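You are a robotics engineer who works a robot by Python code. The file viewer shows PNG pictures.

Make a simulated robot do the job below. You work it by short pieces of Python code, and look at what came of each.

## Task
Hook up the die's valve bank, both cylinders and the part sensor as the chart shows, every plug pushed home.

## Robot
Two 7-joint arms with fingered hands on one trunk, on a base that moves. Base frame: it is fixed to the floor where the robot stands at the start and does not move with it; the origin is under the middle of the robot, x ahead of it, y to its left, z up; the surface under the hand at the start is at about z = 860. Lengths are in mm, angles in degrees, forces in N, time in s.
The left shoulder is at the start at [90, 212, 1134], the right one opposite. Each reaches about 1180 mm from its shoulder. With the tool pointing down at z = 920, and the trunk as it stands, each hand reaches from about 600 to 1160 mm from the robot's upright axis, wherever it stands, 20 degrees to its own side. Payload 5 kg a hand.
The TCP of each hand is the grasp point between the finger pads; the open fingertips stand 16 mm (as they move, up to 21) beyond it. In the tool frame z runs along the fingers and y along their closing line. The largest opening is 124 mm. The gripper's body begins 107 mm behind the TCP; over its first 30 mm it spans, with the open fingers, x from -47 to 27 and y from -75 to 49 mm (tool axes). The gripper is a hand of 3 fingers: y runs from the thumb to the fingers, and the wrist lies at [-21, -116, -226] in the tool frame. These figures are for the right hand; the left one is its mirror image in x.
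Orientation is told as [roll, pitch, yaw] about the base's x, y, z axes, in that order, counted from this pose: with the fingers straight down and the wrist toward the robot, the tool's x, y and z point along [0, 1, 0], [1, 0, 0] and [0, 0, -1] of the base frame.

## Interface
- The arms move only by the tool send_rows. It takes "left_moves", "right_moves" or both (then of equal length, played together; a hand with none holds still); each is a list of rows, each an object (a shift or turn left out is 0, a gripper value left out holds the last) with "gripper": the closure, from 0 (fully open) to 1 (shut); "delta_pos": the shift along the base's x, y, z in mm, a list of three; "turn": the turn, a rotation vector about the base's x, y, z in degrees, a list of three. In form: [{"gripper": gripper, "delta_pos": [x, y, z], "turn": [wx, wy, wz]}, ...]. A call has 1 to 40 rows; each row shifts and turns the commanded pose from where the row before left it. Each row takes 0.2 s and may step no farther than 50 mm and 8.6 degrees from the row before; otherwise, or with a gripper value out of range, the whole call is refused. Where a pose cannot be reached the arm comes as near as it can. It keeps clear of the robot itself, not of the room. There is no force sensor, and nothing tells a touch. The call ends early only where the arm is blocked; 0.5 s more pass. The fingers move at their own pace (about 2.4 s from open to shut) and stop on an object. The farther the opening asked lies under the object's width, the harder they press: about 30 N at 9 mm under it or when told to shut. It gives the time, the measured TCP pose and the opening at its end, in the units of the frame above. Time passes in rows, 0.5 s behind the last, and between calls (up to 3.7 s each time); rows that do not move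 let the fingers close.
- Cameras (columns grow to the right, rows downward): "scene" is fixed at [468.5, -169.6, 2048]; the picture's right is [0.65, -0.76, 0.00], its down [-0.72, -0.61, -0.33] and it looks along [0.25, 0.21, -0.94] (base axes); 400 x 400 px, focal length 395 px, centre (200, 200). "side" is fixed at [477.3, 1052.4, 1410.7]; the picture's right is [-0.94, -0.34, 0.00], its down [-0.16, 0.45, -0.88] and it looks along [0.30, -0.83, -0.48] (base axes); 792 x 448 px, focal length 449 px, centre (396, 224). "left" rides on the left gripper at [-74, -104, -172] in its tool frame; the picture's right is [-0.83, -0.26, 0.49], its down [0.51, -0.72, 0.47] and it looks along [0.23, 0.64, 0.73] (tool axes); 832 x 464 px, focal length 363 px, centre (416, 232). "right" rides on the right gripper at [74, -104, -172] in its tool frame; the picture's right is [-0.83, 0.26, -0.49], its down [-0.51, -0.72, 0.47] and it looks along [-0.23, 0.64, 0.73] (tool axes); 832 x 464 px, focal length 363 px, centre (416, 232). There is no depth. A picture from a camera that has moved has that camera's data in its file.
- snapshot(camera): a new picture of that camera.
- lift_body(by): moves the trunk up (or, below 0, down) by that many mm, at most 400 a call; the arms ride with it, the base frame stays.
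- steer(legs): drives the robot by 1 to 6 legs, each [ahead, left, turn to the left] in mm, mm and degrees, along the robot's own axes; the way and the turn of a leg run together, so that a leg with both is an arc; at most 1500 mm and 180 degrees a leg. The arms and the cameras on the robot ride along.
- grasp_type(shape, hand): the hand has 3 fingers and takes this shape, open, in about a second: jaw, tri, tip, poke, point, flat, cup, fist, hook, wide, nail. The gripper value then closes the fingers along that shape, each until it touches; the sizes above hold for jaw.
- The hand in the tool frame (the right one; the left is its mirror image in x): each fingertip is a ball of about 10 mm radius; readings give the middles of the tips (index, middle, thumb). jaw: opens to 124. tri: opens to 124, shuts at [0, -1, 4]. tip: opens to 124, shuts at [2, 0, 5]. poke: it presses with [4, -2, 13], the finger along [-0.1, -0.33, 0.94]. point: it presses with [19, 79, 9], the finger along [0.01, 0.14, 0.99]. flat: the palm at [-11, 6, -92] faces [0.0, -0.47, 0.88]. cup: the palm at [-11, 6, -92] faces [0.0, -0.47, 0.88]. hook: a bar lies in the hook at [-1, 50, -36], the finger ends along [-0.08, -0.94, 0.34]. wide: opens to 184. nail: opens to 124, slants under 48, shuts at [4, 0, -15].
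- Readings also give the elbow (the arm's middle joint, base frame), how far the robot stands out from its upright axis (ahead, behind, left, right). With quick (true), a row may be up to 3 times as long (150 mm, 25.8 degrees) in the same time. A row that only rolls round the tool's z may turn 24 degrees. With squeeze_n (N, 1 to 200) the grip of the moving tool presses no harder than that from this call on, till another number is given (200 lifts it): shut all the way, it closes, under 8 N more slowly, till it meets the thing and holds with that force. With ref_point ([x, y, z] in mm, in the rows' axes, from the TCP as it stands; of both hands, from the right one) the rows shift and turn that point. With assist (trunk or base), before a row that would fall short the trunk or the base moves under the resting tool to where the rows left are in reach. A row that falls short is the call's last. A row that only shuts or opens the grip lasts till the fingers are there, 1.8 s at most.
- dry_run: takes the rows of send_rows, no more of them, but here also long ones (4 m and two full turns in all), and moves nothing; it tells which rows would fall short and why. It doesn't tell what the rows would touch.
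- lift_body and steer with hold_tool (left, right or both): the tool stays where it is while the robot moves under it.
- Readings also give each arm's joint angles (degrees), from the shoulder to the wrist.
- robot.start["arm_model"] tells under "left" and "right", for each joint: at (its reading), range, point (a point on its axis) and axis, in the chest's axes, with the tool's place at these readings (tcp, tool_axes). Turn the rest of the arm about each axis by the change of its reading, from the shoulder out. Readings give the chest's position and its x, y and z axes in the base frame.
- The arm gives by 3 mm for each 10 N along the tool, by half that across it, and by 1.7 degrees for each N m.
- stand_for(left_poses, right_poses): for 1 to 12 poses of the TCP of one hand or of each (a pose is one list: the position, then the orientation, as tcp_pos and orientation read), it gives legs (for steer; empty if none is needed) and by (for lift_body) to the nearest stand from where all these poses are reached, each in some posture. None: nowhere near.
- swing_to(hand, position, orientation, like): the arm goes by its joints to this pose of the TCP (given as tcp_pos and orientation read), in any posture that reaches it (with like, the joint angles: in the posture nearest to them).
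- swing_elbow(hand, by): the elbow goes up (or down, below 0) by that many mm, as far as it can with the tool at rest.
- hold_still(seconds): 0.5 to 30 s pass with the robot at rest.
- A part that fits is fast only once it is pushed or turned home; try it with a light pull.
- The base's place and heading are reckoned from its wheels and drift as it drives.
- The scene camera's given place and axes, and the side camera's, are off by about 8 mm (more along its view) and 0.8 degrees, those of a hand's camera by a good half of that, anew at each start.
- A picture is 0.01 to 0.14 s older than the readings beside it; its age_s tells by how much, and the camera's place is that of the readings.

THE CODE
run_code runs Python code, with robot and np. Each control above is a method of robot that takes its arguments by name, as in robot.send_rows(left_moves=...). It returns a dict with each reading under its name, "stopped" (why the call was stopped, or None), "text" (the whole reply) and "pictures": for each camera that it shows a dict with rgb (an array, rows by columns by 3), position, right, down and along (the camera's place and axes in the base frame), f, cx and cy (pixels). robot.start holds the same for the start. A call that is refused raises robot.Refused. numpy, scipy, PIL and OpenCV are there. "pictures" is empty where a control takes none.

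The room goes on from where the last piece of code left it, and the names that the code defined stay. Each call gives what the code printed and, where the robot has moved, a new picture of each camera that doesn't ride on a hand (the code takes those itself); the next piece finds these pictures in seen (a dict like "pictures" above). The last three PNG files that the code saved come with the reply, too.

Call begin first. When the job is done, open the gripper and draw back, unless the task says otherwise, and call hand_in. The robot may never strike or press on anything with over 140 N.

Request:
begin()

```text
The code runs in /workdir/runs/start0.
clock: 0.0
left_tcp_pos: [549.8, 359.5, 1224.9]
left_orientation: [0.0, 0.1, 0.0]
left_gripper_width: 123.5
left_shape: jaw
left_fingertips: [[-8.8, 70.5, 3.8], [16.4, 70.9, 4.4], [-0.2, -72.0, 1.8]]
left_joint angles: [111.1, 66.0, -24.2, 124.0, 84.5, -115.2, 45.8]
left_elbow: [300.4, 642.4, 1119.7]
right_tcp_pos: [625.7, -198.0, 1228.5]
right_orientation: [0.1, 0.0, 0.0]
right_gripper_width: 123.4
right_shape: jaw
right_fingertips: [[9.2, 71.2, 3.8], [-15.3, 71.5, 5.3], [0.2, -72.1, 1.9]]
right_joint angles: [125.2, 47.8, -45.2, 119.3, -103.4, 115.1, -120.7]
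right_elbow: [428.6, -548.3, 1167.6]
trunk travel left (down, up): [-325.0, 238.0]
robot x, y, heading: [-2.5, 3.4, -0.2]
stands out: [721.0, 289.0, 738.0, 643.0]
chest position: [74.1, 0.2, 1145.3]
chest axes: [[0.8311, 0.0, -0.5561], [0.0, 1.0, 0.0], [0.5561, 0.0, 0.8311]]
at 0 s; pictures: scene, side
```

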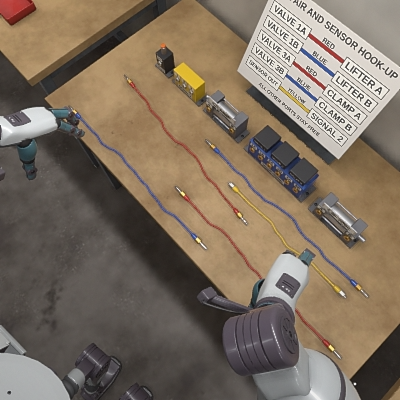

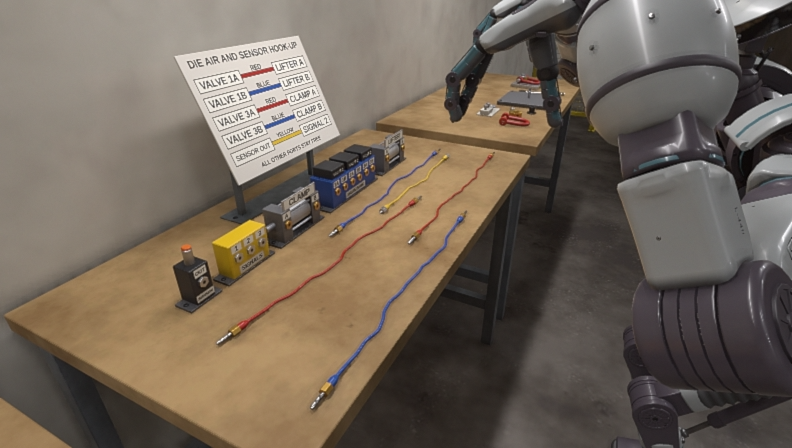

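```python
from PIL import Image
import json
def save(p,name,scale=1):
    im=Image.fromarray(p['rgb'])
    if scale!=1: im=im.resize((int(im.width*scale),int(im.height*scale)),Image.LANCZOS)
    im.save(name)
print(robot.start.keys())
print(robot.start['arm_model'])
for c in ['left','right']:
    r=robot.snapshot(camera=c)
    p=r['pictures'][c]
    print({k:v for k,v in p.items() if k!='rgb'})
    save(p,c+'.png')
save(robot.start['pictures']['scene'],'scene.png',3)
print(r['text'])
```

```text
dict_keys(['stopped', 'text', 'clock', 'left_tcp_pos', 'left_orientation', 'left_gripper_width', 'left_shape', 'left_fingertips', 'left_joint angles', 'left_elbow', 'right_tcp_pos', 'right_orientation', 'right_gripper_width', 'right_shape', 'right_fingertips', 'right_joint angles', 'right_elbow', 'trunk travel left (down, up)', 'robot x, y, heading', 'stands out', 'chest position', 'chest axes', 'pictures', 'arm_model'])
{'left': {'at': [111.11, 66.02, -24.25, 123.95, 84.47, -115.17, 45.83], 'range': [[-66.0, 170.0], [-23.0, 147.0], [-147.0, 147.0], [2.0, 144.0], [-164.0, 164.0], [-115.0, 115.0], [-172.0, 172.0]], 'point': [[20.0, 127.9, 0.0], [20.0, 211.7, 0.0], [74.4, 342.9, 21.0], [202.1, 642.9, 105.4], [186.5, 575.0, 233.5], [128.3, 380.2, 454.5], [180.2, 380.2, 436.4]], 'axis': [[0.0, -1.0, 0.0], [-0.3602, 0.0, 0.9329], [-0.3791, -0.9137, -0.1464], [0.9251, -0.3705, -0.0831], [0.1937, 0.6488, -0.7359], [-0.2359, -0.6973, -0.6768], [-0.9443, -0.0001, 0.3292]], 'slides': [False, False, False, False, False, False, False], 'tcp': [349.9, 358.9, 331.5], 'tool_axes': [[-0.0003, 1.0, -0.0007], [0.8312, 0.0007, 0.556], [0.556, -0.0004, -0.8312]]}, 'right': {'at': [125.22, 47.8, -45.22, 119.34, -103.38, 115.1, -120.72], 'range': [[-66.0, 170.0], [-23.0, 147.0], [-147.0, 147.0], [2.0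, 144.0], [-164.0, 164.0], [-115.0, 115.0], [-172.0, 172.0]], 'point': [[20.0, -128.0, 0.0], [20.0, -211.7, 0.0], [98.7, -318.1, 55.6], [283.3, -549.0, 216.9], [265.8, -453.8, 325.9], [191.2, -220.0, 498.9], [243.1, -220.0, 480.8]], 'axis': [[0.0, -1.0, 0.0], [0.5768, 0.0, -0.8169], [0.5487, -0.7408, 0.3874], [-0.8357, -0.4732, 0.2788], [-0.2486, 0.7786, 0.5762], [-0.2831, 0.5105, -0.8119], [0.9443, 0.0002, -0.3291]], 'slides': [False, False, False, False, False, False, False], 'tcp': [412.8, -198.6, 375.9], 'tool_axes': [[-0.0003, 1.0, -0.0002], [0.8311, 0.0003, 0.5561], [0.5561, 0.0, -0.8311]]}}
{'position': array([ 445.7,  286.2, 1396.4]), 'right': array([-0.2617, -0.8304, -0.4919]), 'down': array([-0.7212,  0.5069, -0.4721]), 'along': array([ 0.6413,  0.2311, -0.7316]), 'f': 362.6, 'cx': 416.0, 'cy': 232.0, 'age_s': 0.03}
{'position': array([ 521.4, -126.7, 1400.3]), 'right': array([ 0.2623, -0.8294,  0.4933]), 'down': array([-0.7223, -0.5078, -0.4695]), 'along': array([ 0.6399, -0.2332, -0.7323]), 'f': 362.6, 'cx': 416.0, 'cy': 232.0, 'age_s': 0.048}
taken
at 0 s; pictures: left.png, right.png, scene.png
```

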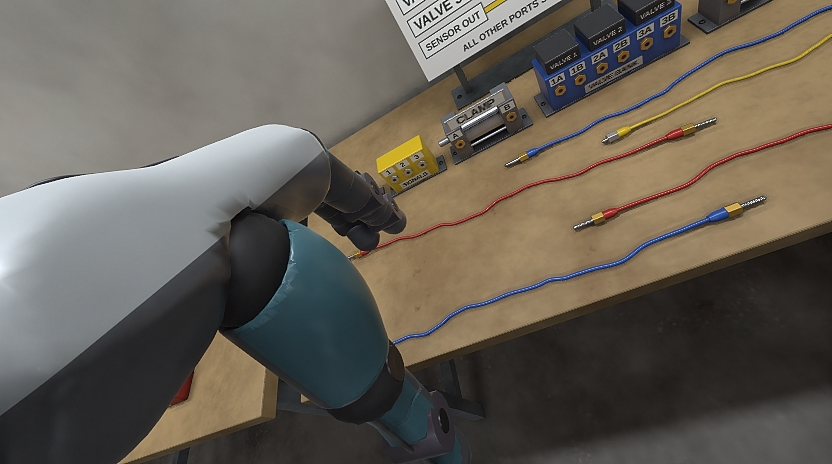

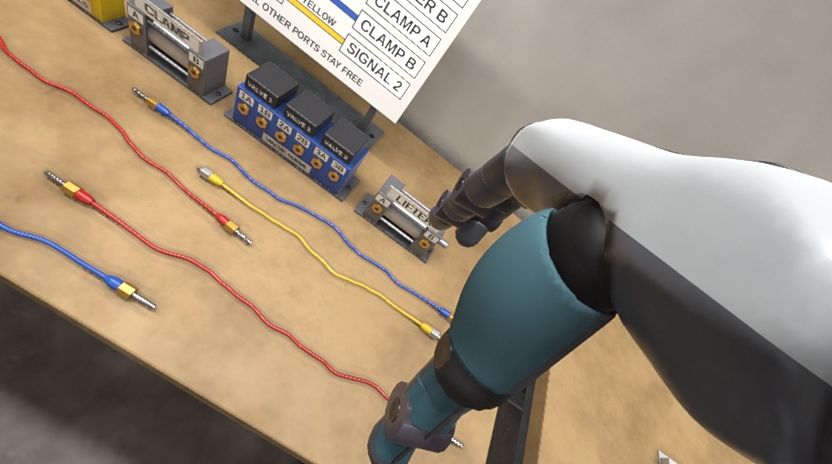

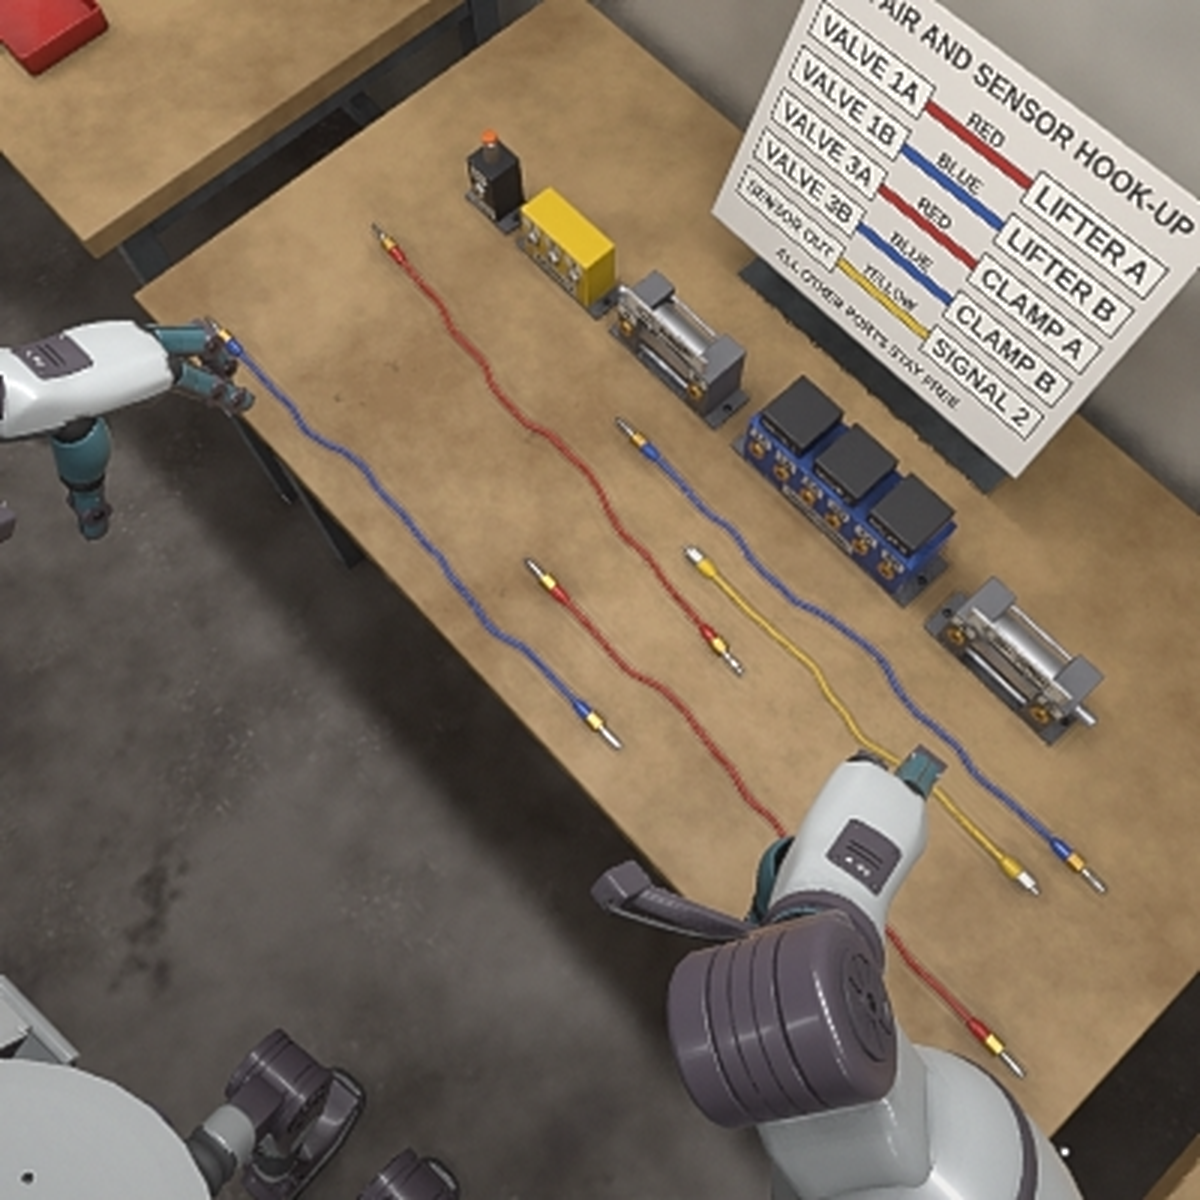

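```python
from scipy.spatial.transform import Rotation as Rot
import cv2
def ray(p,u,v):
    d=np.array(p['along'])+np.array(p['right'])*(u-p['cx'])/p['f']+np.array(p['down'])*(v-p['cy'])/p['f']
    return np.array(p['position'],float), d/np.linalg.norm(d)
def onz(p,u,v,z):
    o,d=ray(p,u,v); return o+d*(z-o[2])/d[2]
def onx(p,u,v,x):
    o,d=ray(p,u,v); return o+d*(x-o[0])/d[0]
def proj(p,X):
    d=np.array(X,float)-np.array(p['position']); z=d@np.array(p['along'])
    return np.array([p['cx']+p['f']*(d@np.array(p['right']))/z, p['cy']+p['f']*(d@np.array(p['down']))/z])
def tri(obs):
    A=np.zeros((3,3));b=np.zeros(3)
    for p,u,v in obs:
        o,d=ray(p,u,v);M=np.eye(3)-np.outer(d,d);A+=M;b+=M@o
    X=np.linalg.solve(A,b)
    return X,[np.round(proj(p,X)-[u,v],1) for p,u,v in obs]
from PIL import ImageDraw
def crop(p,box,name,scale=4,grid=True,marks=None):
    x0,y0,x1,y1=[int(a) for a in box]
    im=Image.fromarray(p['rgb']).crop((x0,y0,x1,y1)).resize(((x1-x0)*scale,(y1-y0)*scale),Image.BICUBIC)
    d=ImageDraw.Draw(im)
    if grid:
        st=10 if scale>=5 else 20
        for x in range((x0//st+1)*st,x1,st):
            X=(x-x0+0.5)*scale; d.line([X,0,X,8],fill=(255,255,0)); d.text((X+2,8),str(x),fill=(255,255,0))
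        for y in range((y0//st+1)*st,y1,st):
            Y=(y-y0+0.5)*scale; d.line([0,Y,8,Y],fill=(255,255,0)); d.text((10,Y-4),str(y),fill=(255,255,0))
    if marks is not None:
        for m in marks:
            X=(m[0]-x0+0.5)*scale;Y=(m[1]-y0+0.5)*scale
            d.line([X-6,Y,X+6,Y],fill=(0,255,0));d.line([X,Y-6,X,Y+6],fill=(0,255,0))
    if name: im.save(name)
    return im
np.set_printoptions(precision=1,suppress=True)
L0=robot.snapshot(camera='left')['pictures']['left'];R0=robot.snapshot(camera='right')['pictures']['right']
S0=robot.start['pictures']['scene'];D0=robot.start['pictures']['side']
crop(L0,(360,0,760,260),'a.png',4)
crop(R0,(100,0,480,270),'b.png',4)
crop(D0,(160,120,500,420),'c.png',4)
for nm,(u,v) in dict(redA1=(375,228),redA2=(741,673),blueA1=(205,320),blueA2=(620,746),redB1=(527,560),redB2=(1023,1075),blueB1=(617,420),blueB2=(1105,890),y1=(688,548),y2=(1037,890),corner=(135,293),corner2=(580,-5),edge=(780,915)).items():
    print(nm,onz(S0,u/3,v/3,865))
```

```text
redA1 [964.1 604.2 865. ]
redA2 [815.3 -65.8 865. ]
blueA1 [746.1 665.5 865. ]
blueA2 [675.3 -19.9 865. ]
redB1 [765.3 186.2 865. ]
redB2 [ 681.  -504.5  865. ]
blueB1 [955.8 221.  865. ]
blueB2 [ 873.2 -471.6  865. ]
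y1 [887.9  63.7 865. ]
y2 [ 830.2 -421.1  865. ]
corner [718.3 754.  865. ]
corner2 [1391.9  651.6  865. ]
edge [ 648.8 -244.9  865. ]
at 0 s; pictures: a.png, b.png, c.png
```

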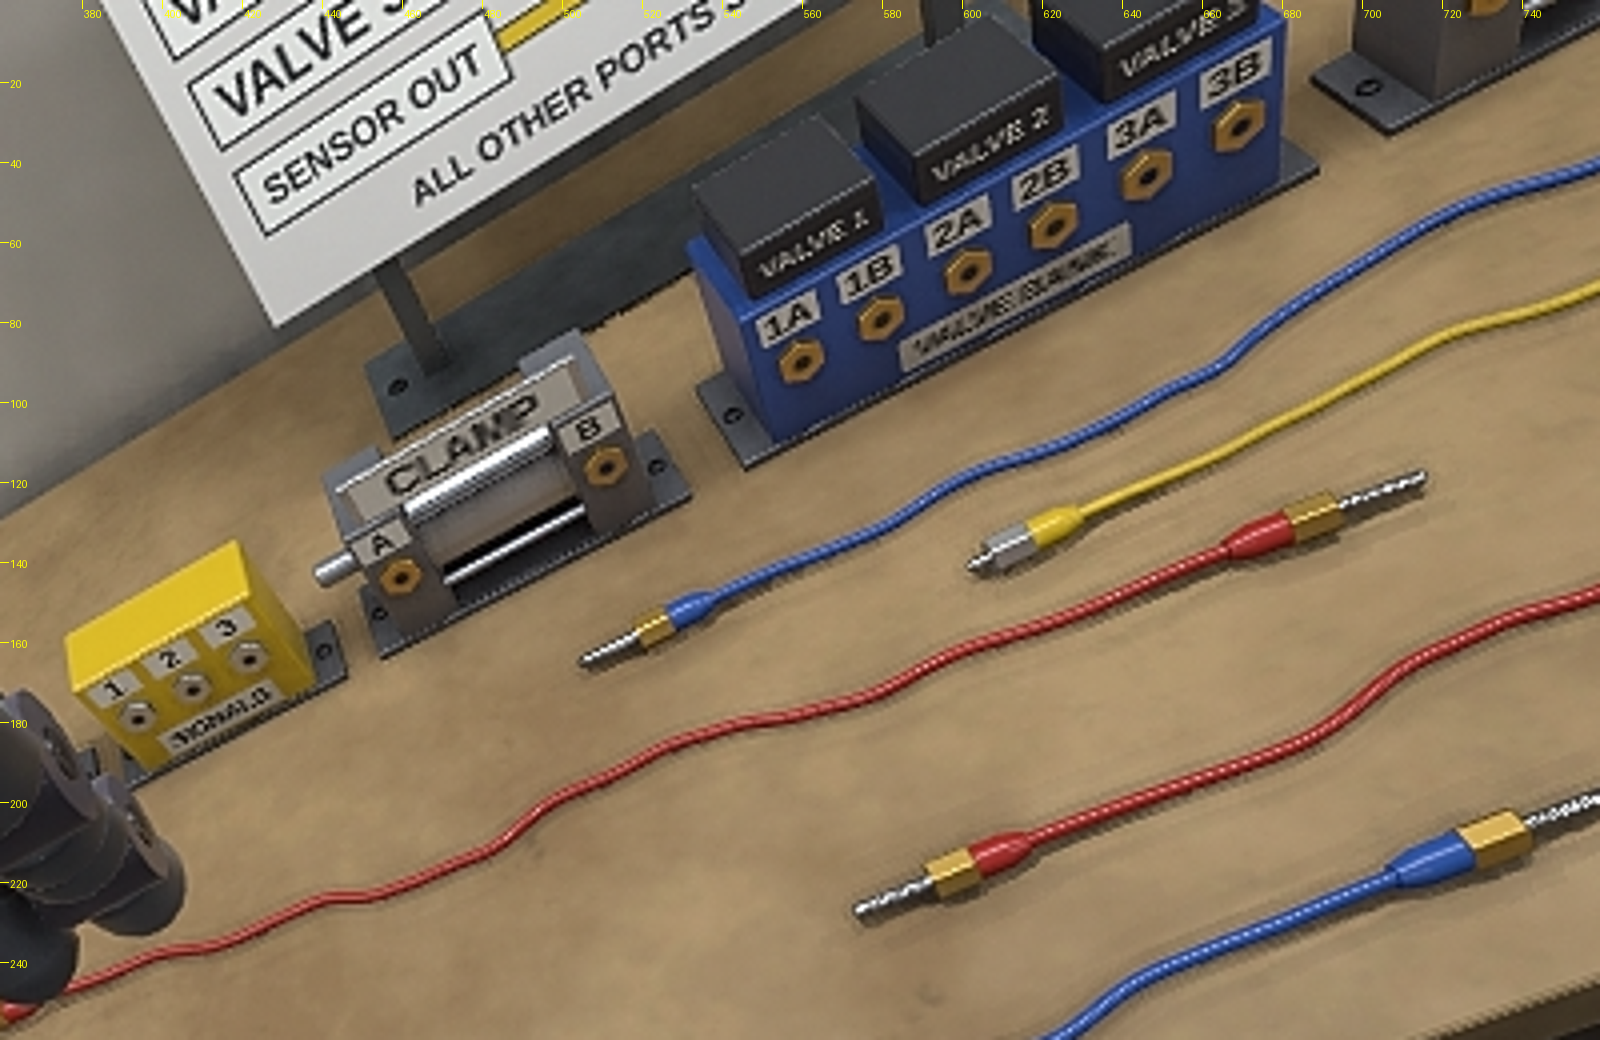

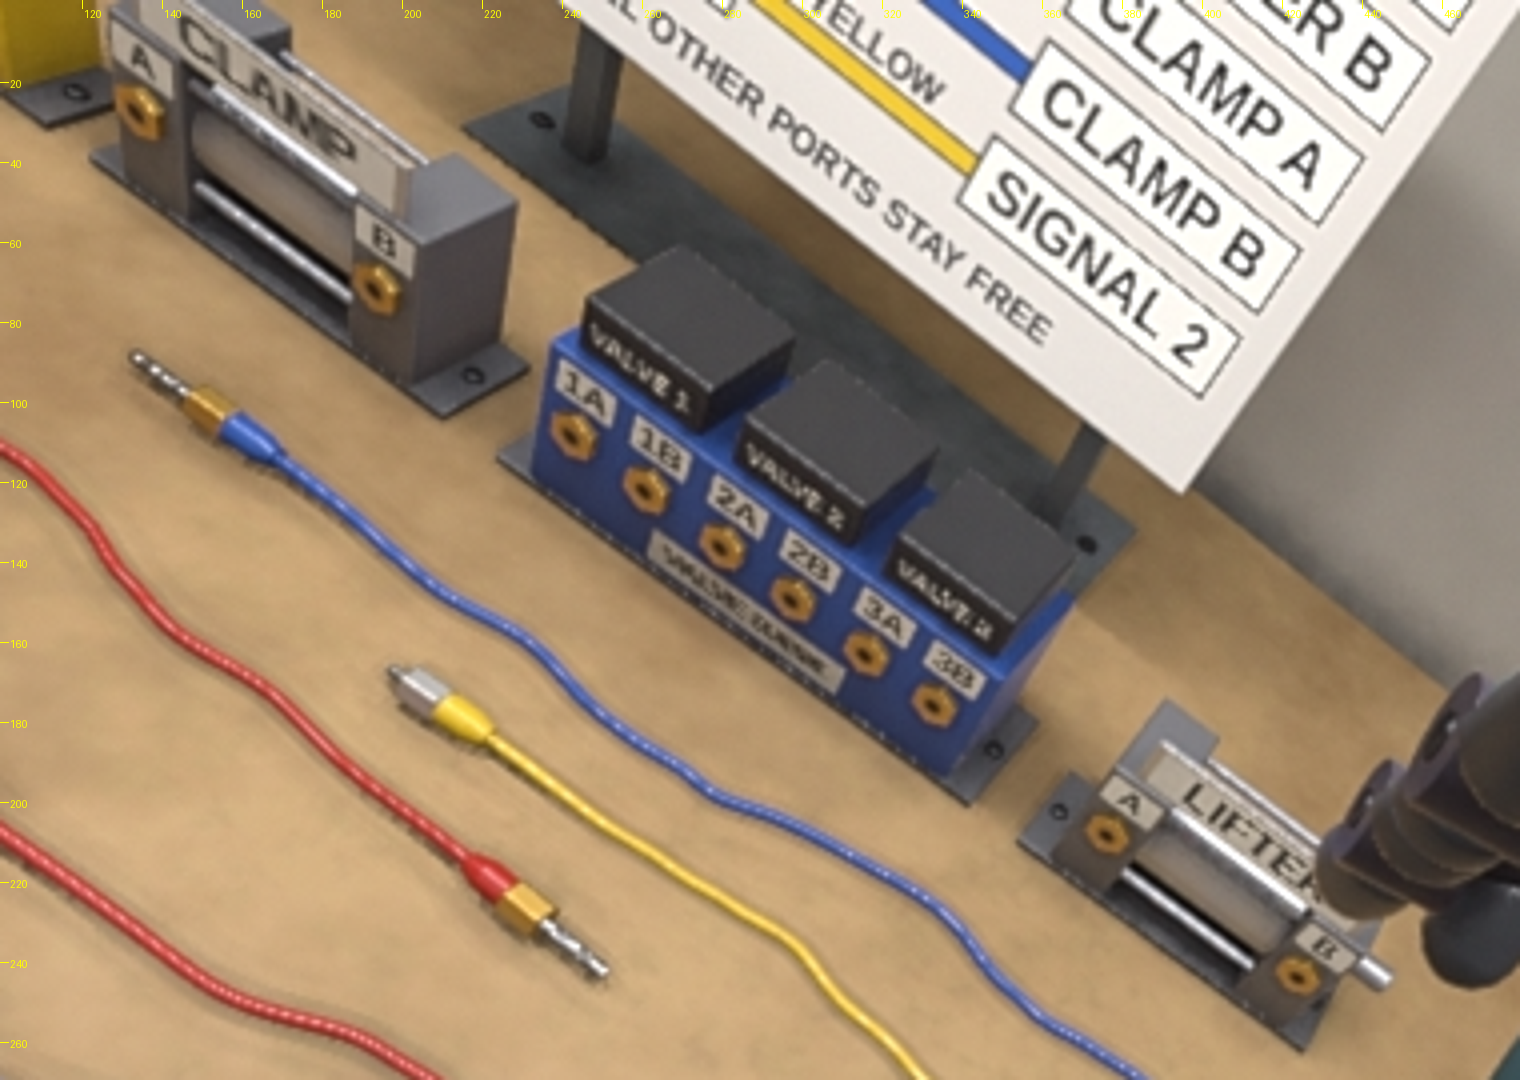

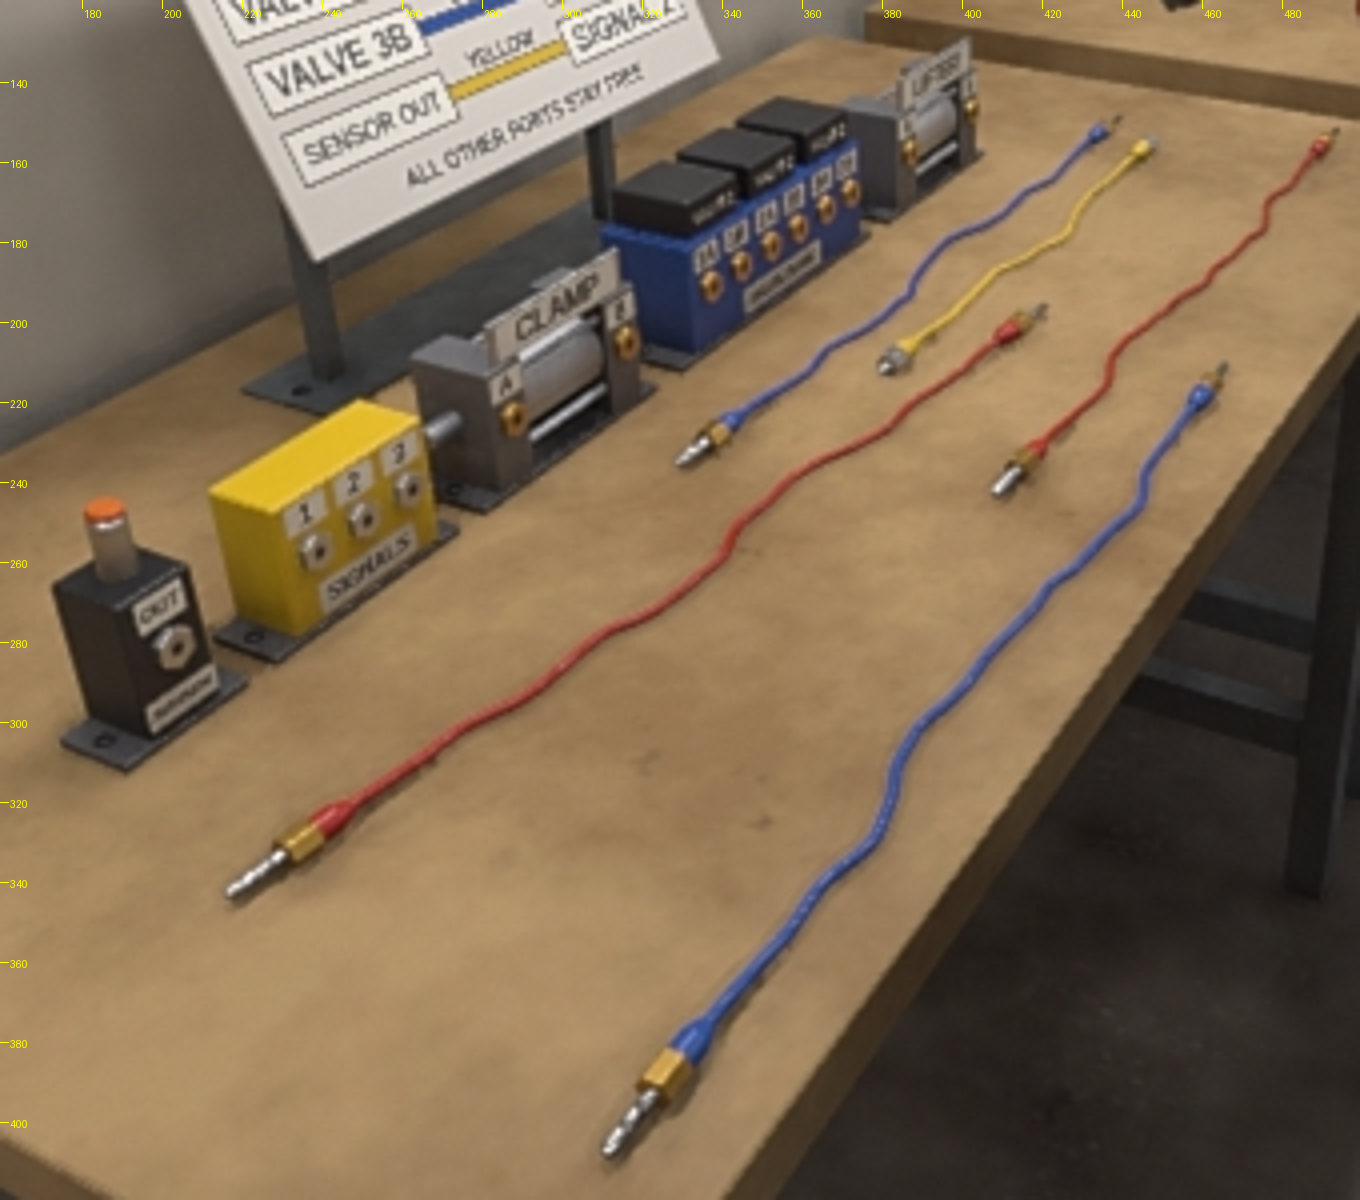

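```python
def cu(box0,s,X,Y): return (box0[0]+X/s-0.5, box0[1]+Y/s-0.5)
Lp=dict(v1A=(802,362),v1B=(881,320),v2A=(969,272),v2B=(1054,226),v3A=(1148,176),v3B=(1240,127),cA=(401,578),cB=(605,467),s1=(137,719),s2=(192,689),s3=(250,659),blueBtip=(582,662),ytip=(968,569),redAtip2=(1427,477),plate=(748,467),plate2=(1318,170),plateC=(384,657))
Rp=dict(v1A=(573,436),v1B=(645,490),v2A=(721,547),v2B=(792,599),v3A=(865,654),v3B=(933,705),cA=(140,111),cB=(376,289),lA=(1106,834),lB=(1297,975),blueBtip=(131,354),ytip=(388,671),redAtip2=(607,973),plate2=(969,805))
Dp=dict(v1A=(712,286),v1B=(742,266),v2A=(772,245),v2B=(799,227),v3A=(827,209),v3B=(851,192),cA=(514,418),cB=(627,343),s1=(318,551),s2=(365,519),s3=(411,488),out=(177,648),lA=(911,153),lB=(972,108),blueBtip=(678,464),ytip=(882,370),redAtip2=(1044,307),plate=(682,370),plateC=(485,512))
for k in sorted(set(Lp)|set(Rp)|set(Dp)):
    obs=[]
    if k in Lp: obs.append((L0,*cu((360,0),4,*Lp[k])))
    if k in Rp: obs.append((R0,*cu((100,0),4,*Rp[k])))
    s=''
    if len(obs)==2: s=str(tri(obs))
    if k in Dp: obs.append((D0,*cu((160,120),4,*Dp[k])))
    if len(obs)>1: print(k,tri(obs),'| hands only',s)
print(onz(D0,*cu((160,120),4,177,648),905))
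```

```text
blueBtip (array([941.1, 234.4, 865.3]), [array([ 2.2, -2.4]), array([-1.5, -4.1]), array([1. , 2.7])]) | hands only (array([949.4, 238.7, 850.8]), [array([0.7, 0.8]), array([ 0.5, -1.2])])
cA (array([1016.8,  285.6,  907.7]), [array([ 2.1, -2.9]), array([-2.2, -4.7]), array([1.1, 3.3])]) | hands only (array([1028.8,  291.8,  891.6]), [array([0.6, 0.6]), array([ 0.3, -1. ])])
cB (array([1002.6,  177.7,  908. ]), [array([ 2.3, -3.1]), array([-1.5, -4.2]), array([1. , 3.1])]) | hands only (array([1013.7,  181.3,  892.4]), [array([0.6, 0.7]), array([ 0.3, -1. ])])
lA (array([ 953.8, -196.8,  912.9]), [array([ 1.6, -2.7]), array([1.3, 1.3])]) | hands only 
lB (array([ 939.2, -303.1,  916.7]), [array([ 1.8, -3.1]), array([1.5, 1.4])]) | hands only 
plate (array([993.1, 125.4, 869.8]), [array([-1.2, -2.3]), array([1.3, 1.5])]) | hands only 
plate2 (array([ 977.1, -140.4,  843.6]), [array([0.2, 0.2]), array([ 0.1, -0.1])]) | hands only (array([ 977.1, -140.4,  843.6]), [array([0.2, 0.2]), array([ 0.1, -0.1])])
plateC (array([1018.9,  320.5,  868.9]), [array([-0.9, -1.7]), array([1.2, 1.4])]) | hands only 
redAtip2 (array([799.6, -52. , 864.6]), [array([ 3. , -5.1]), array([-1.4, -2.5]), array([1.1, 2.5])]) | hands only (array([805.1, -53.6, 848.5]), [array([-0.1, -0.1]), array([-0. ,  0.1])])
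s1 (array([1030.2,  445.2,  916.1]), [array([-0.9, -1.5]), array([1.2, 1.5])]) | hands only 
s2 (array([1026.4,  411.4,  916. ]), [array([-0.9, -1.6]), array([1.3, 1.5])]) | hands only 
s3 (array([1021.6,  377.1,  915.9]), [array([-1.1, -1.9]), array([1.4, 1.6])]) | hands only 
v1A (array([990.3,  83.4, 908.2]), [array([ 2.3, -3.7]), array([-1.1, -3.6]), array([1., 3.])]) | hands only (array([1000.3,   84.7,  893. ]), [array([0.4, 0.5]), array([ 0.2, -0.6])])
v1B (array([985.2,  47.8, 908.5]), [array([ 2.4, -4. ]), array([-1.1, -3.4]), array([1., 3.])]) | hands only (array([995.3,  48.3, 893.1]), [array([0.3, 0.4]), array([ 0.2, -0.4])])
v2A (array([980.1,   9.5, 909.1]), [array([ 2.4, -4.2]), array([-0.8, -3.3]), array([1.1, 3. ])]) | hands only (array([989.7,   9.2, 893.7]), [array([0.3, 0.4]), array([ 0.2, -0.4])])
v2B (array([975.6, -26.4, 909.2]), [array([ 2.5, -4.5]), array([-0.8, -3.1]), array([1. , 2.9])]) | hands only (array([985.3, -27.5, 893.7]), [array([0.2, 0.2]), array([ 0.1, -0.3])])
v3A (array([970.3, -64.3, 909.3]), [array([ 2.7, -4.8]), array([-0.8, -2.9]), array([1. , 2.8])]) | hands only (array([980.1, -66.3, 893.6]), [array([0.2, 0.2]), array([ 0.1, -0.2])])
v3B (array([ 965.8, -100.2,  909.4]), [array([ 2.7, -5.2]), array([-0.7, -2.9]), array([1.1, 2.9])]) | hands only (array([ 975.4, -103.1,  893.4]), [array([0.1, 0.1]), array([ 0. , -0.1])])
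ytip (array([870.1,  82. , 866.1]), [array([ 3.4, -4. ]), array([-1.8, -3.9]), array([1. , 2.9])]) | hands only (array([879. ,  83.6, 847.9]), [array([0.7, 0.7]), array([ 0.4, -0.9])])
[1058.3  521.4  905. ]
at 0 s; pictures: none, as the robot has not moved
```

```python
import time
RB=np.array([[0,1,0],[1,0,0],[0,0,-1.]]).T
def o2R(o): return Rot.from_euler('xyz',o,degrees=True).as_matrix()@RB
def R2o(R): return Rot.from_matrix(R@RB.T).as_euler('xyz',degrees=True)
ST={'r':robot.start}
def upd(r):
    if 'left_tcp_pos' in r: ST['r']=r
    if r.get('stopped'): print('STOPPED:',r['stopped'])
    return r
def pose(h): 
    r=ST['r']; return np.array(r[h+'_tcp_pos'],float),o2R(r[h+'_orientation'])
def mkrows(p0,R0_,p1,R1,step=40,ang=7,n=None,g=None):
    dp=np.array(p1,float)-p0; rv=Rot.from_matrix(R1@R0_.T).as_rotvec(degrees=True)
    if n is None: n=int(max(1,np.ceil(np.linalg.norm(dp)/step),np.ceil(np.linalg.norm(rv)/ang)))
    rows=[]
    for i in range(n):
        row={'delta_pos':(dp/n).tolist(),'turn':(rv/n).tolist()}
        if g is not None: row['gripper']=float(g)
        rows.append(row)
    return rows
def status(h=None):
    r=ST['r']
    for hh in ([h] if h else ['left','right']):
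        print(hh,r[hh+'_tcp_pos'],r[hh+'_orientation'],'w',r[hh+'_gripper_width'],'q',r[hh+'_joint angles'],'elbow',r[hh+'_elbow'])
    print('t',r['clock'],'base',r['robot x, y, heading'],'chest',r['chest position'])
def dry(h,p,o):
    p0,R0_=pose(h)
    r=robot.dry_run(**{h+'_moves':mkrows(p0,R0_,p,o2R(o))}); return r['text']
print(robot.snapshot(camera='left').keys())
for h,ps in [('right',[[940,90,905,0,0,82],[940,-100,905,0,0,82],[900,-300,905,0,0,82],[870,-430,875,0,0,0],[690,-470,875,0,0,0],[980,290,905,0,0,82]]),('left',[[980,290,905,0,0,-98],[940,90,905,0,0,-98],[1020,520,905,0,0,-98],[940,-100,905,0,0,-98],[950,570,875,0,0,0]])]:
    for q in ps:
        print(h,q,robot.stand_for(**{h+'_poses':[q]})['text'])
print(dry('right',[900,-300,1000],[0,0,82]))
print(dry('left',[940,90,1000],[0,0,-98]))
```

```text
dict_keys(['stopped', 'text', 'taken', 'pictures'])
right [940, 90, 905, 0, 0, 82] legs: [[150.0, 0.0, 0.0]]
by: 0.0
right [940, -100, 905, 0, 0, 82] legs: [[150.0, 0.0, 0.0]]
by: 0.0
right [900, -300, 905, 0, 0, 82] legs: [[150.0, 0.0, 0.0]]
by: 0.0
right [870, -430, 875, 0, 0, 0] legs: []
by: 0.0
right [690, -470, 875, 0, 0, 0] legs: []
by: 0.0
right [980, 290, 905, 0, 0, 82] legs: [[225.0, 75.0, 0.0]]
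by: 0.0
left [980, 290, 905, 0, 0, -98] legs: [[225.0, 0.0, 0.0]]
by: 0.0
left [940, 90, 905, 0, 0, -98] legs: [[150.0, 0.0, 0.0]]
by: 0.0
left [1020, 520, 905, 0, 0, -98] legs: [[300.0, 150.0, 0.0]]
by: 0.0
left [940, -100, 905, 0, 0, -98] legs: [[150.0, -150.0, 0.0]]
by: 0.0
left [950, 570, 875, 0, 0, 0] legs: [[75.0, 75.0, 0.0]]
by: 0.0
right hand would fall short: row 6, 7, 8, 9, 10, 11, 12 (row 6: joint 7 at its end (1 is at the shoulder); short by 13.0 mm and 3.0 degrees; another posture of the arm reaches the last pose; with assist the robot looks for a place from which the rows are in reach)
right fingertips at the last pose, as now bent (base frame): [[901.0, -229.0, 996.0], [926.0, -232.0, 995.0], [890.0, -372.0, 998.0]]
every row is in reach
left fingertips at the last pose, as now bent (base frame): [[920.0, 20.0, 997.0], [945.0, 16.0, 996.0], [949.0, 160.0, 999.0]]
at 0 s; pictures: scene, side
```

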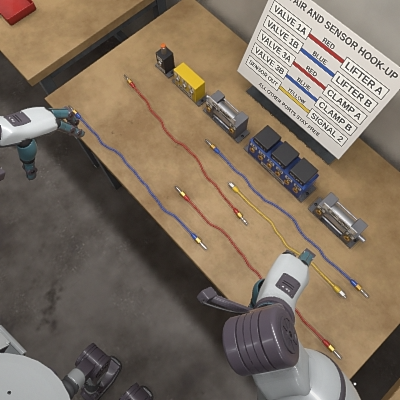

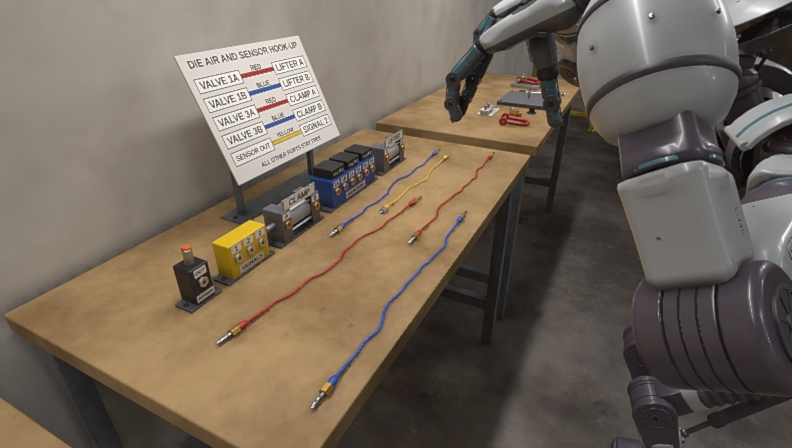

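```python
AM=robot.start['arm_model']
from scipy.optimize import least_squares
def fk(h,q,chest=None):
    m=AM[h]; T=np.eye(4); pts=[]
    for i in range(7):
        a=np.array(m['axis'][i]);a=a/np.linalg.norm(a);p=np.array(m['point'][i])
        pts.append(T[:3,:3]@p+T[:3,3])
        Ri=Rot.from_rotvec(a*np.radians(q[i]-m['at'][i])).as_matrix()
        Ti=np.eye(4);Ti[:3,:3]=Ri;Ti[:3,3]=p-Ri@p
        T=T@Ti
    p=T[:3,:3]@np.array(m['tcp'])+T[:3,3]; R=T[:3,:3]@np.array(m['tool_axes']).T
    if chest is None: chest=(np.array(ST['r']['chest position']),np.array(ST['r']['chest axes']).T)
    cp,cR=chest
    return cp+cR@p,cR@R,np.array([cp+cR@x for x in pts])
for h in ['left','right']:
    p,R,pts=fk(h,robot.start[h+'_joint angles']);print(p,R2o(R));print(pts)
print('wheel',onz(S0,330/3,1100/3,100),onz(S0,440/3,1175/3,100))
print('table edge',onz(S0,135/3,293/3,860),onz(S0,560/3,715/3,860),onz(S0,755/3,908/3,860),onz(S0,1130/3,1040/3,860))
print('chart LL',tri([(S0,712/3,213/3),(D0,*cu((160,120),4,313,262)),(L0,*cu((360,0),4,274,326))]))
print('chart LR',tri([(S0,1018/3,477/3),(D0,*cu((160,120),4,720,58)),(R0,*cu((100,0),4,1182,493))]))
print('clamp label top',tri([(D0,*cu((160,120),4,617,252)),(L0,*cu((360,0),4,570,358)),(R0,*cu((100,0),4,397,172))]))
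```

```text
[ 548.9  358.9 1226.3] [ 0. -0. -0.]
[[  90.7  128.1 1134.2]
 [  90.7  211.9 1134.2]
 [ 147.7  343.1 1121.4]
 [ 300.8  643.  1120.5]
 [ 358.9  575.1 1235.6]
 [ 433.1  380.2 1451.7]
 [ 466.2  380.2 1407.8]]
[ 626.5 -198.6 1228.2] [ 0.  0. -0.]
[[  90.7 -127.8 1134.2]
 [  90.7 -211.5 1134.2]
 [ 187.  -317.9 1136.6]
 [ 430.2 -548.8 1167.9]
 [ 476.3 -453.7 1268.3]
 [ 510.7 -220.  1453.7]
 [ 543.8 -220.  1409.8]]
wheel [105.9  60.3 100. ] [ 138.8 -137.3  100. ]
table edge [719.3 757.9 860. ] [660.9  48.5 860. ] [ 639.1 -222.6  860. ] [ 772.9 -565.4  860. ]
chart LL (array([1159.1,  270.8,  981.2]), [array([-2.4,  0.2]), array([-1.6,  2. ]), array([ 2.5, -5.1])])
chart LR (array([1102.9, -155.7,  985.9]), [array([-3.5,  1.8]), array([-0.9,  1.3]), array([ 6.2, -2.7])])
clamp label top (array([1006.2,  173.3,  967.6]), [array([0.9, 3. ]), array([ 2.5, -2.2]), array([-0.8, -5.4])])
at 0 s; pictures: none, as the robot has not moved
```

```python
r=upd(robot.steer(legs=[[220,0,0]]));print(r['text'])
VIEWS=[]
def snap(c,tag=''):
    r=robot.snapshot(camera=c);p=r['pictures'][c];p['cam']=c;p['tag']=tag
    if c in('left','right'): p['tcp'],p['R']=pose(c)
    p['base']=list(ST['r']['robot x, y, heading'])
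    VIEWS.append(p);p['id']=len(VIEWS)-1
    return p
a=snap('left');b=snap('right');save(a,'a.png');save(b,'b.png')
```

```text
clock: 2.3
left_tcp_pos: [767.3, 357.1, 1227.5]
left_orientation: [0.0, 0.1, 0.0]
left_gripper_width: 124.0
left_shape: jaw
left_fingertips: [[-8.8, 70.5, 3.8], [16.4, 70.9, 4.4], [-0.2, -72.0, 1.8]]
left_joint angles: [111.1, 66.0, -24.3, 123.9, 84.5, -115.2, 45.8]
left_elbow: [521.6, 642.1, 1118.2]
right_tcp_pos: [844.9, -199.8, 1227.8]
right_orientation: [0.1, 0.0, 0.0]
right_gripper_width: 123.8
right_shape: jaw
right_fingertips: [[9.2, 71.2, 3.8], [-15.3, 71.5, 5.3], [0.2, -72.1, 1.9]]
right_joint angles: [125.2, 47.8, -45.2, 119.3, -103.4, 115.1, -120.7]
right_elbow: [648.6, -549.6, 1167.1]
trunk travel left (down, up): [-325.0, 238.0]
robot x, y, heading: [220.5, 1.0, 0.1]
stands out: [721.0, 290.0, 738.0, 643.0]
chest position: [293.3, -1.2, 1145.5]
chest axes: [[0.8314, 0.0, -0.5556], [0.0001, 1.0, 0.0], [0.5556, -0.0001, 0.8314]]
at 2 s; pictures: scene, side, a.png, b.png
```

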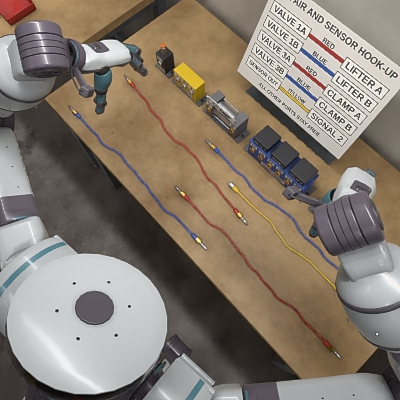

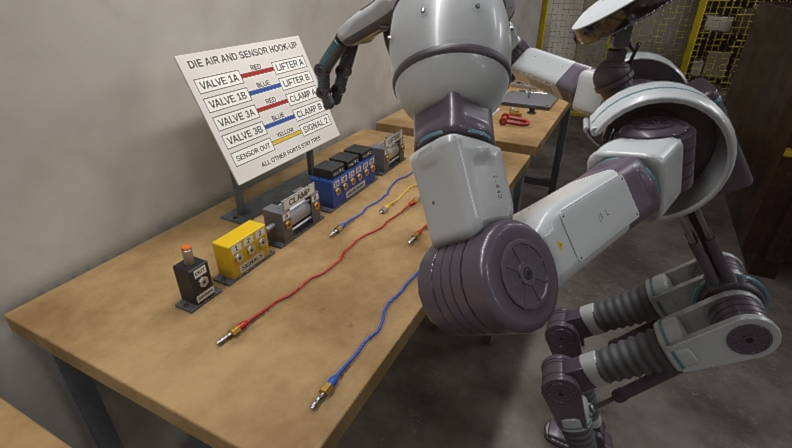

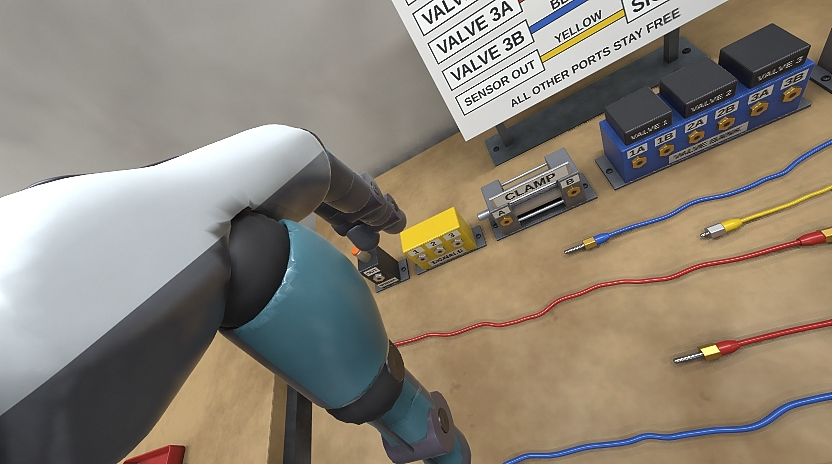

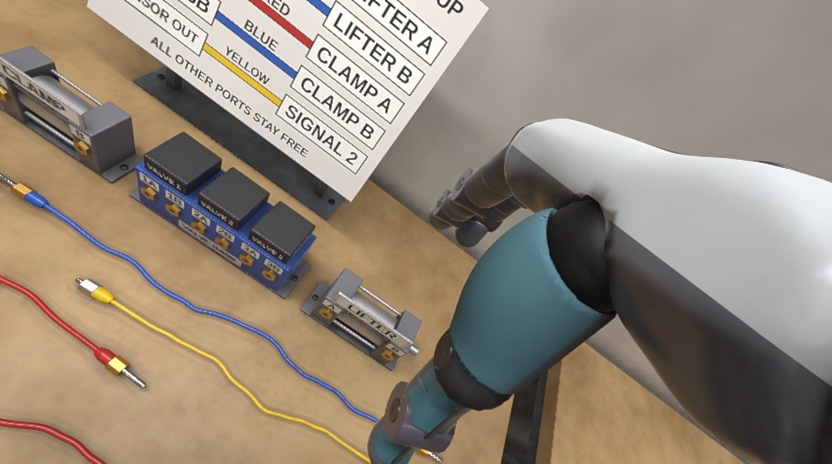

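```python
def ik(h,p,R,q0,w=0.002,chest=None):
    rg=np.array(AM[h]['range'])
    def f(q):
        pp,RR,_=fk(h,q,chest)
        return np.r_[(pp-p)/5,Rot.from_matrix(RR@R.T).as_rotvec(degrees=True),w*(q-q0)]
    s=least_squares(f,np.clip(q0,rg[:,0]+2.1,rg[:,1]-2.1),bounds=(rg[:,0]+2,rg[:,1]-2),max_nfev=60)
    return s.x,np.linalg.norm(s.fun[:6])
def iks(h,p,o,n=14,seed=0):
    rg=np.array(AM[h]['range']);rs=np.random.RandomState(seed);out=[]
    for i in range(n):
        q,e=ik(h,np.array(p,float),o2R(o),rs.uniform(rg[:,0],rg[:,1]))
        if e<0.1: out.append(q)
    return out
t=time.time()
for h,p,o in [('right',[900,-300,905],[0,0,82]),('right',[950,-66,905],[0,0,82]),('right',[870,-430,875],[0,0,-5]),('left',[960,85,905],[0,0,-98])]:
    print(h,p,o)
    for q in iks(h,p,o): print('  ',q.round(),fk(h,q)[2][3].round())
print(time.time()-t)
```

```text
right [900, -300, 905] [0, 0, 82]
   [ 85.  59. -39. 103. -78.  84. 134.] [ 532. -613.  992.]
   [121.  68. -87. 103. -62.  66. 127.] [ 523. -642. 1126.]
   [ 75.  50. -21. 103.  93. -96. -45.] [ 547. -570.  919.]
   [ 152.  -21.  127.  103.  -95.  -94. -153.] [ 722.  -68. 1332.]
   [  73.   44.  -15.  103.   89. -102.  -44.] [ 557. -541.  887.]
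   [164.  -9. 145. 103.  71.  76.  30.] [ 692. -159. 1420.]
   [ -6. 137.  13. 103.  -7.  42.  87.] [ 562. -536. 1384.]
   [ 83.  58. -35. 103. -80.  87. 134.] [ 535. -606.  976.]
   [ 157.  -17.  134.  103. -100.  -87. -153.] [ 713.  -97. 1367.]
right [950, -66, 905] [0, 0, 82]
   [-25. 145.  46. 100. -33.  35. 124.] [ 672. -466. 1321.]
   [ 131.   45. -100.  100.  -66.   52.  145.] [ 674. -523. 1174.]
   [ 89.  32. -41. 100.  83. -88. -29.] [ 669. -450.  922.]
   [  78.   11.  -14.  100.   61. -113.  -37.] [ 661. -297.  819.]
   [  79.   15.  -18.  100.   65. -109.  -35.] [ 663. -327.  830.]
   [ 86.  29. -35. 100.  79. -94. -30.] [ 667. -424.  894.]
   [ 93.  35. -46. 100. -94.  84. 151.] [ 670. -468.  945.]
right [870, -430, 875] [0, 0, -5]
   [ 50.  72. -11. 124.  55. -76.  41.] [ 385. -667.  998.]
   [  8. 145. -13. 124.  24. -14. 124.] [ 511. -494. 1468.]
   [  81.   84.  -50.  124. -122.   64. -131.] [ 383. -686. 1099.]
   [ 47.  65.  -3. 124.  52. -83.  36.] [ 393. -644.  941.]
   [  86.  -21.   55.  124.  -28. -110.  -61.] [684. -69. 870.]
   [  11.  130.   -5.  124. -127.   26.  -95.] [ 459. -584. 1400.]
   [  56.   20.   20.  124.   23. -113.   -2.] [ 507. -391.  735.]
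   [  47.   56.    2.  124. -132.   90. -150.] [ 405. -611.  884.]
   [168.  -7. 142. 124. 120.  42.  57.] [ 672. -178. 1447.]
   [ 11. 111.   7. 124.  60. -43.  65.] [ 411. -658. 1281.]
   [  49.   41.   10.  124. -140.  101. -162.] [ 440. -532.  800.]
left [960, 85, 905] [0, 0, -98]
   [-29. 145.  49.  93. -28.  49. 105.] [ 684.  463. 1297.]
   [126.  43. -94.  93. -58.  64. 124.] [ 684.  510. 1148.]
   [117.  43. -81.  93. 114. -71. -52.] [ 684.  509. 1098.]
   [  82.   17.  -20.   93.   74. -113.  -49.] [679. 336. 855.]
   [ 95.  34. -46.  93.  94. -91. -47.] [682. 455. 955.]
   [ 95.  34. -46.  93. -86.  91. 133.] [682. 455. 956.]
14.737542629241943
at 2 s; pictures: none, as the robot has not moved
```

```python
def move(h,p,o=None,R=None,step=40,ang=7,n=None,g=None,verbose=False,**kw):
    p0,R0_=pose(h)
    if R is None: R=o2R(o) if o is not None else R0_
    rows=mkrows(p0,R0_,p,R,step,ang,n,g)
    r=None
    for i in range(0,len(rows),40):
        r=upd(robot.send_rows(**{h+'_moves':rows[i:i+40]},**kw))
        if r.get('stopped'): break
    if verbose: print(r['text'])
    return r
r=move('right',[790,-300,1180],[0,0,0]);status('right')
q,e=ik('right',np.array([790,-300,1150.]),o2R([0,0,20]),np.array([110,60,-45,120,80,-100,40.]));print(q,e,fk('right',q)[2][3])
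try:
    r=upd(robot.swing_to(hand='right',position=[790,-300,1150],orientation=[0,0,20],like=q.round(1).tolist()));print(r['text'])
except robot.Refused as ex: print('refused',ex)
```

```text
right [789.6, -300.6, 1180.3] [0.1, 0.0, 0.0] w 123.9 q [125.4, 69.6, -50.3, 128.4, -95.5, 101.9, -125.8] elbow [502.0, -649.2, 1164.6]
t 4.0 base [220.5, 1.0, 0.1] chest [292.3, -1.0, 1148.1]
[109.2  71.4 -37.  127.6  89.4 -93.3  33.2] 0.00015061384450589855 [ 483.3 -659.3 1121.7]
clock: 11.5
left_tcp_pos: [768.6, 356.5, 1225.4]
left_orientation: [0.0, 0.1, 0.0]
left_gripper_width: 124.0
left_shape: jaw
left_fingertips: [[-8.8, 70.5, 3.8], [16.4, 70.9, 4.4], [-0.2, -72.0, 1.8]]
left_joint angles: [110.3, 65.9, -23.7, 124.1, 84.2, -115.2, 45.8]
left_elbow: [521.6, 642.1, 1118.2]
right_tcp_pos: [790.7, -300.4, 1149.7]
right_orientation: [0.1, -0.1, 19.9]
right_gripper_width: 123.9
right_shape: jaw
right_fingertips: [[9.2, 71.2, 3.8], [-15.3, 71.5, 5.3], [0.2, -72.1, 1.9]]
right_joint angles: [106.6, 70.2, -33.5, 127.6, 88.8, -95.0, 33.2]
right_elbow: [491.7, -658.4, 1114.0]
trunk travel left (down, up): [-325.0, 238.0]
robot x, y, heading: [220.6, 1.0, 0.1]
stands out: [670.0, 289.0, 738.0, 748.0]
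chest position: [292.8, -0.8, 1147.9]
chest axes: [[0.8323, 0.0, -0.5543], [0.0, 1.0, 0.0], [0.5543, 0.0, 0.8323]]
at 11 s; pictures: scene, side
```

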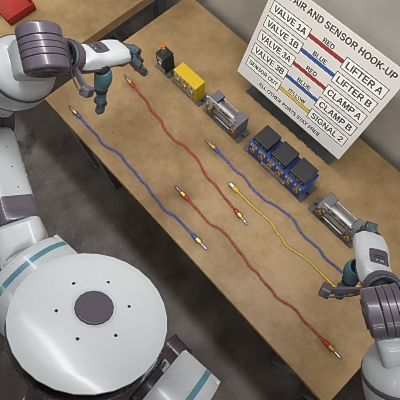

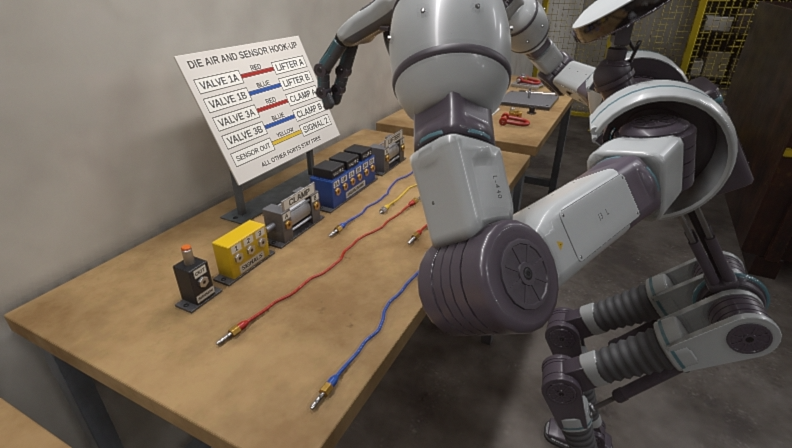

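```python
RV=[]
for p,o in [([790,-300,1150],[0,0,20]),([800,-300,1040],[0,0,-15]),([780,-200,1000],[0,-15,0]),([800,-120,1000],[0,0,-20]),([800,-150,1020],[-15,-10,10]),([820,-200,1000],[0,0,45]),([830,-180,1000],[12,5,30]),([850,-150,1040],[0,0,70]),([800,-80,1000],[0,-25,-10])]:
    r=move('right',p,o)
    r=upd(robot.hold_still(seconds=0.5))
    status('right')
    RV.append(snap('right','cal'))
def sheet(ps,name,cols=3,s=0.64):
    W,H=int(832*s),int(464*s);rows=(len(ps)+cols-1)//cols
    im=Image.new('RGB',(W*cols,H*rows))
    for i,p in enumerate(ps):
        t=Image.fromarray(p['rgb']).resize((W,H),Image.LANCZOS);ImageDraw.Draw(t).text((4,4),str(p.get('id')),fill=(255,255,0));im.paste(t,((i%cols)*W,(i//cols)*H))
    im.save(name)
sheet(RV,'a.png')
```

```text
right [789.6, -299.2, 1149.9] [0.1, -0.1, 19.9] w 123.9 q [106.7, 70.2, -33.5, 127.7, 88.9, -95.0, 33.3] elbow [491.7, -658.4, 1114.0]
t 12.3 base [220.6, 1.0, 0.1] chest [292.8, -0.8, 1147.9]
right [799.5, -300.1, 1039.9] [-0.1, 0.2, -14.6] w 123.9 q [102.1, 69.5, -44.2, 137.2, 66.5, -103.5, 70.1] elbow [495.9, -649.7, 1090.6]
t 14.3 base [220.6, 1.0, 0.1] chest [293.5, -1.2, 1146.6]
right [791.9, -254.3, 1022.0] [0.2, -6.5, -8.2] w 123.9 q [99.4, 67.5, -45.6, 143.8, 58.5, -99.7, 71.3] elbow [507.9, -647.1, 1076.5]
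t 15.7 base [220.6, 1.0, 0.1] chest [293.4, -1.1, 1146.6]
right [799.8, -118.6, 999.7] [0.1, -0.4, -19.9] w 123.9 q [119.6, 45.4, -71.0, 137.9, 62.3, -114.0, 100.5] elbow [672.5, -530.1, 1120.1]
t 17.7 base [220.5, 1.0, 0.1] chest [293.6, -0.6, 1146.4]
right [801.6, -149.3, 1020.8] [-14.9, -9.3, 10.0] w 123.9 q [129.6, 54.0, -81.5, 143.7, 54.2, -98.2, 70.8] elbow [617.9, -578.3, 1175.5]
t 19.8 base [220.6, 1.0, 0.1] chest [292.2, -0.6, 1148.6]
right [818.8, -201.4, 1000.5] [-0.1, -0.5, 45.0] w 123.9 q [121.6, 71.1, -76.4, 129.7, 87.5, -63.2, 15.7] elbow [496.2, -653.7, 1145.3]
t 22.1 base [220.5, 1.0, 0.1] chest [292.0, -1.5, 1153.9]
right [829.1, -181.9, 998.6] [12.0, 5.1, 30.0] w 123.9 q [120.5, 67.2, -75.1, 125.8, 89.3, -67.5, 34.4] elbow [526.7, -638.8, 1138.9]
t 23.6 base [220.6, 1.0, 0.1] chest [292.3, -1.7, 1151.1]
right [850.7, -147.3, 1039.8] [0.1, 0.0, 69.9] w 123.9 q [121.4, 59.4, -69.8, 117.5, 104.5, -70.2, -11.0] elbow [583.6, -607.3, 1136.0]
t 25.8 base [220.6, 1.0, 0.1] chest [294.0, -1.3, 1144.6]
right [817.7, -104.0, 1015.5] [-4.1, -16.1, 20.1] w 123.9 q [119.1, 58.1, -74.1, 143.8, 48.4, -80.0, 65.7] elbow [588.1, -597.0, 1124.6]
t 28.3 base [220.6, 1.0, 0.1] chest [292.8, -0.5, 1148.8]
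at 28 s; pictures: scene, side, a.png
```

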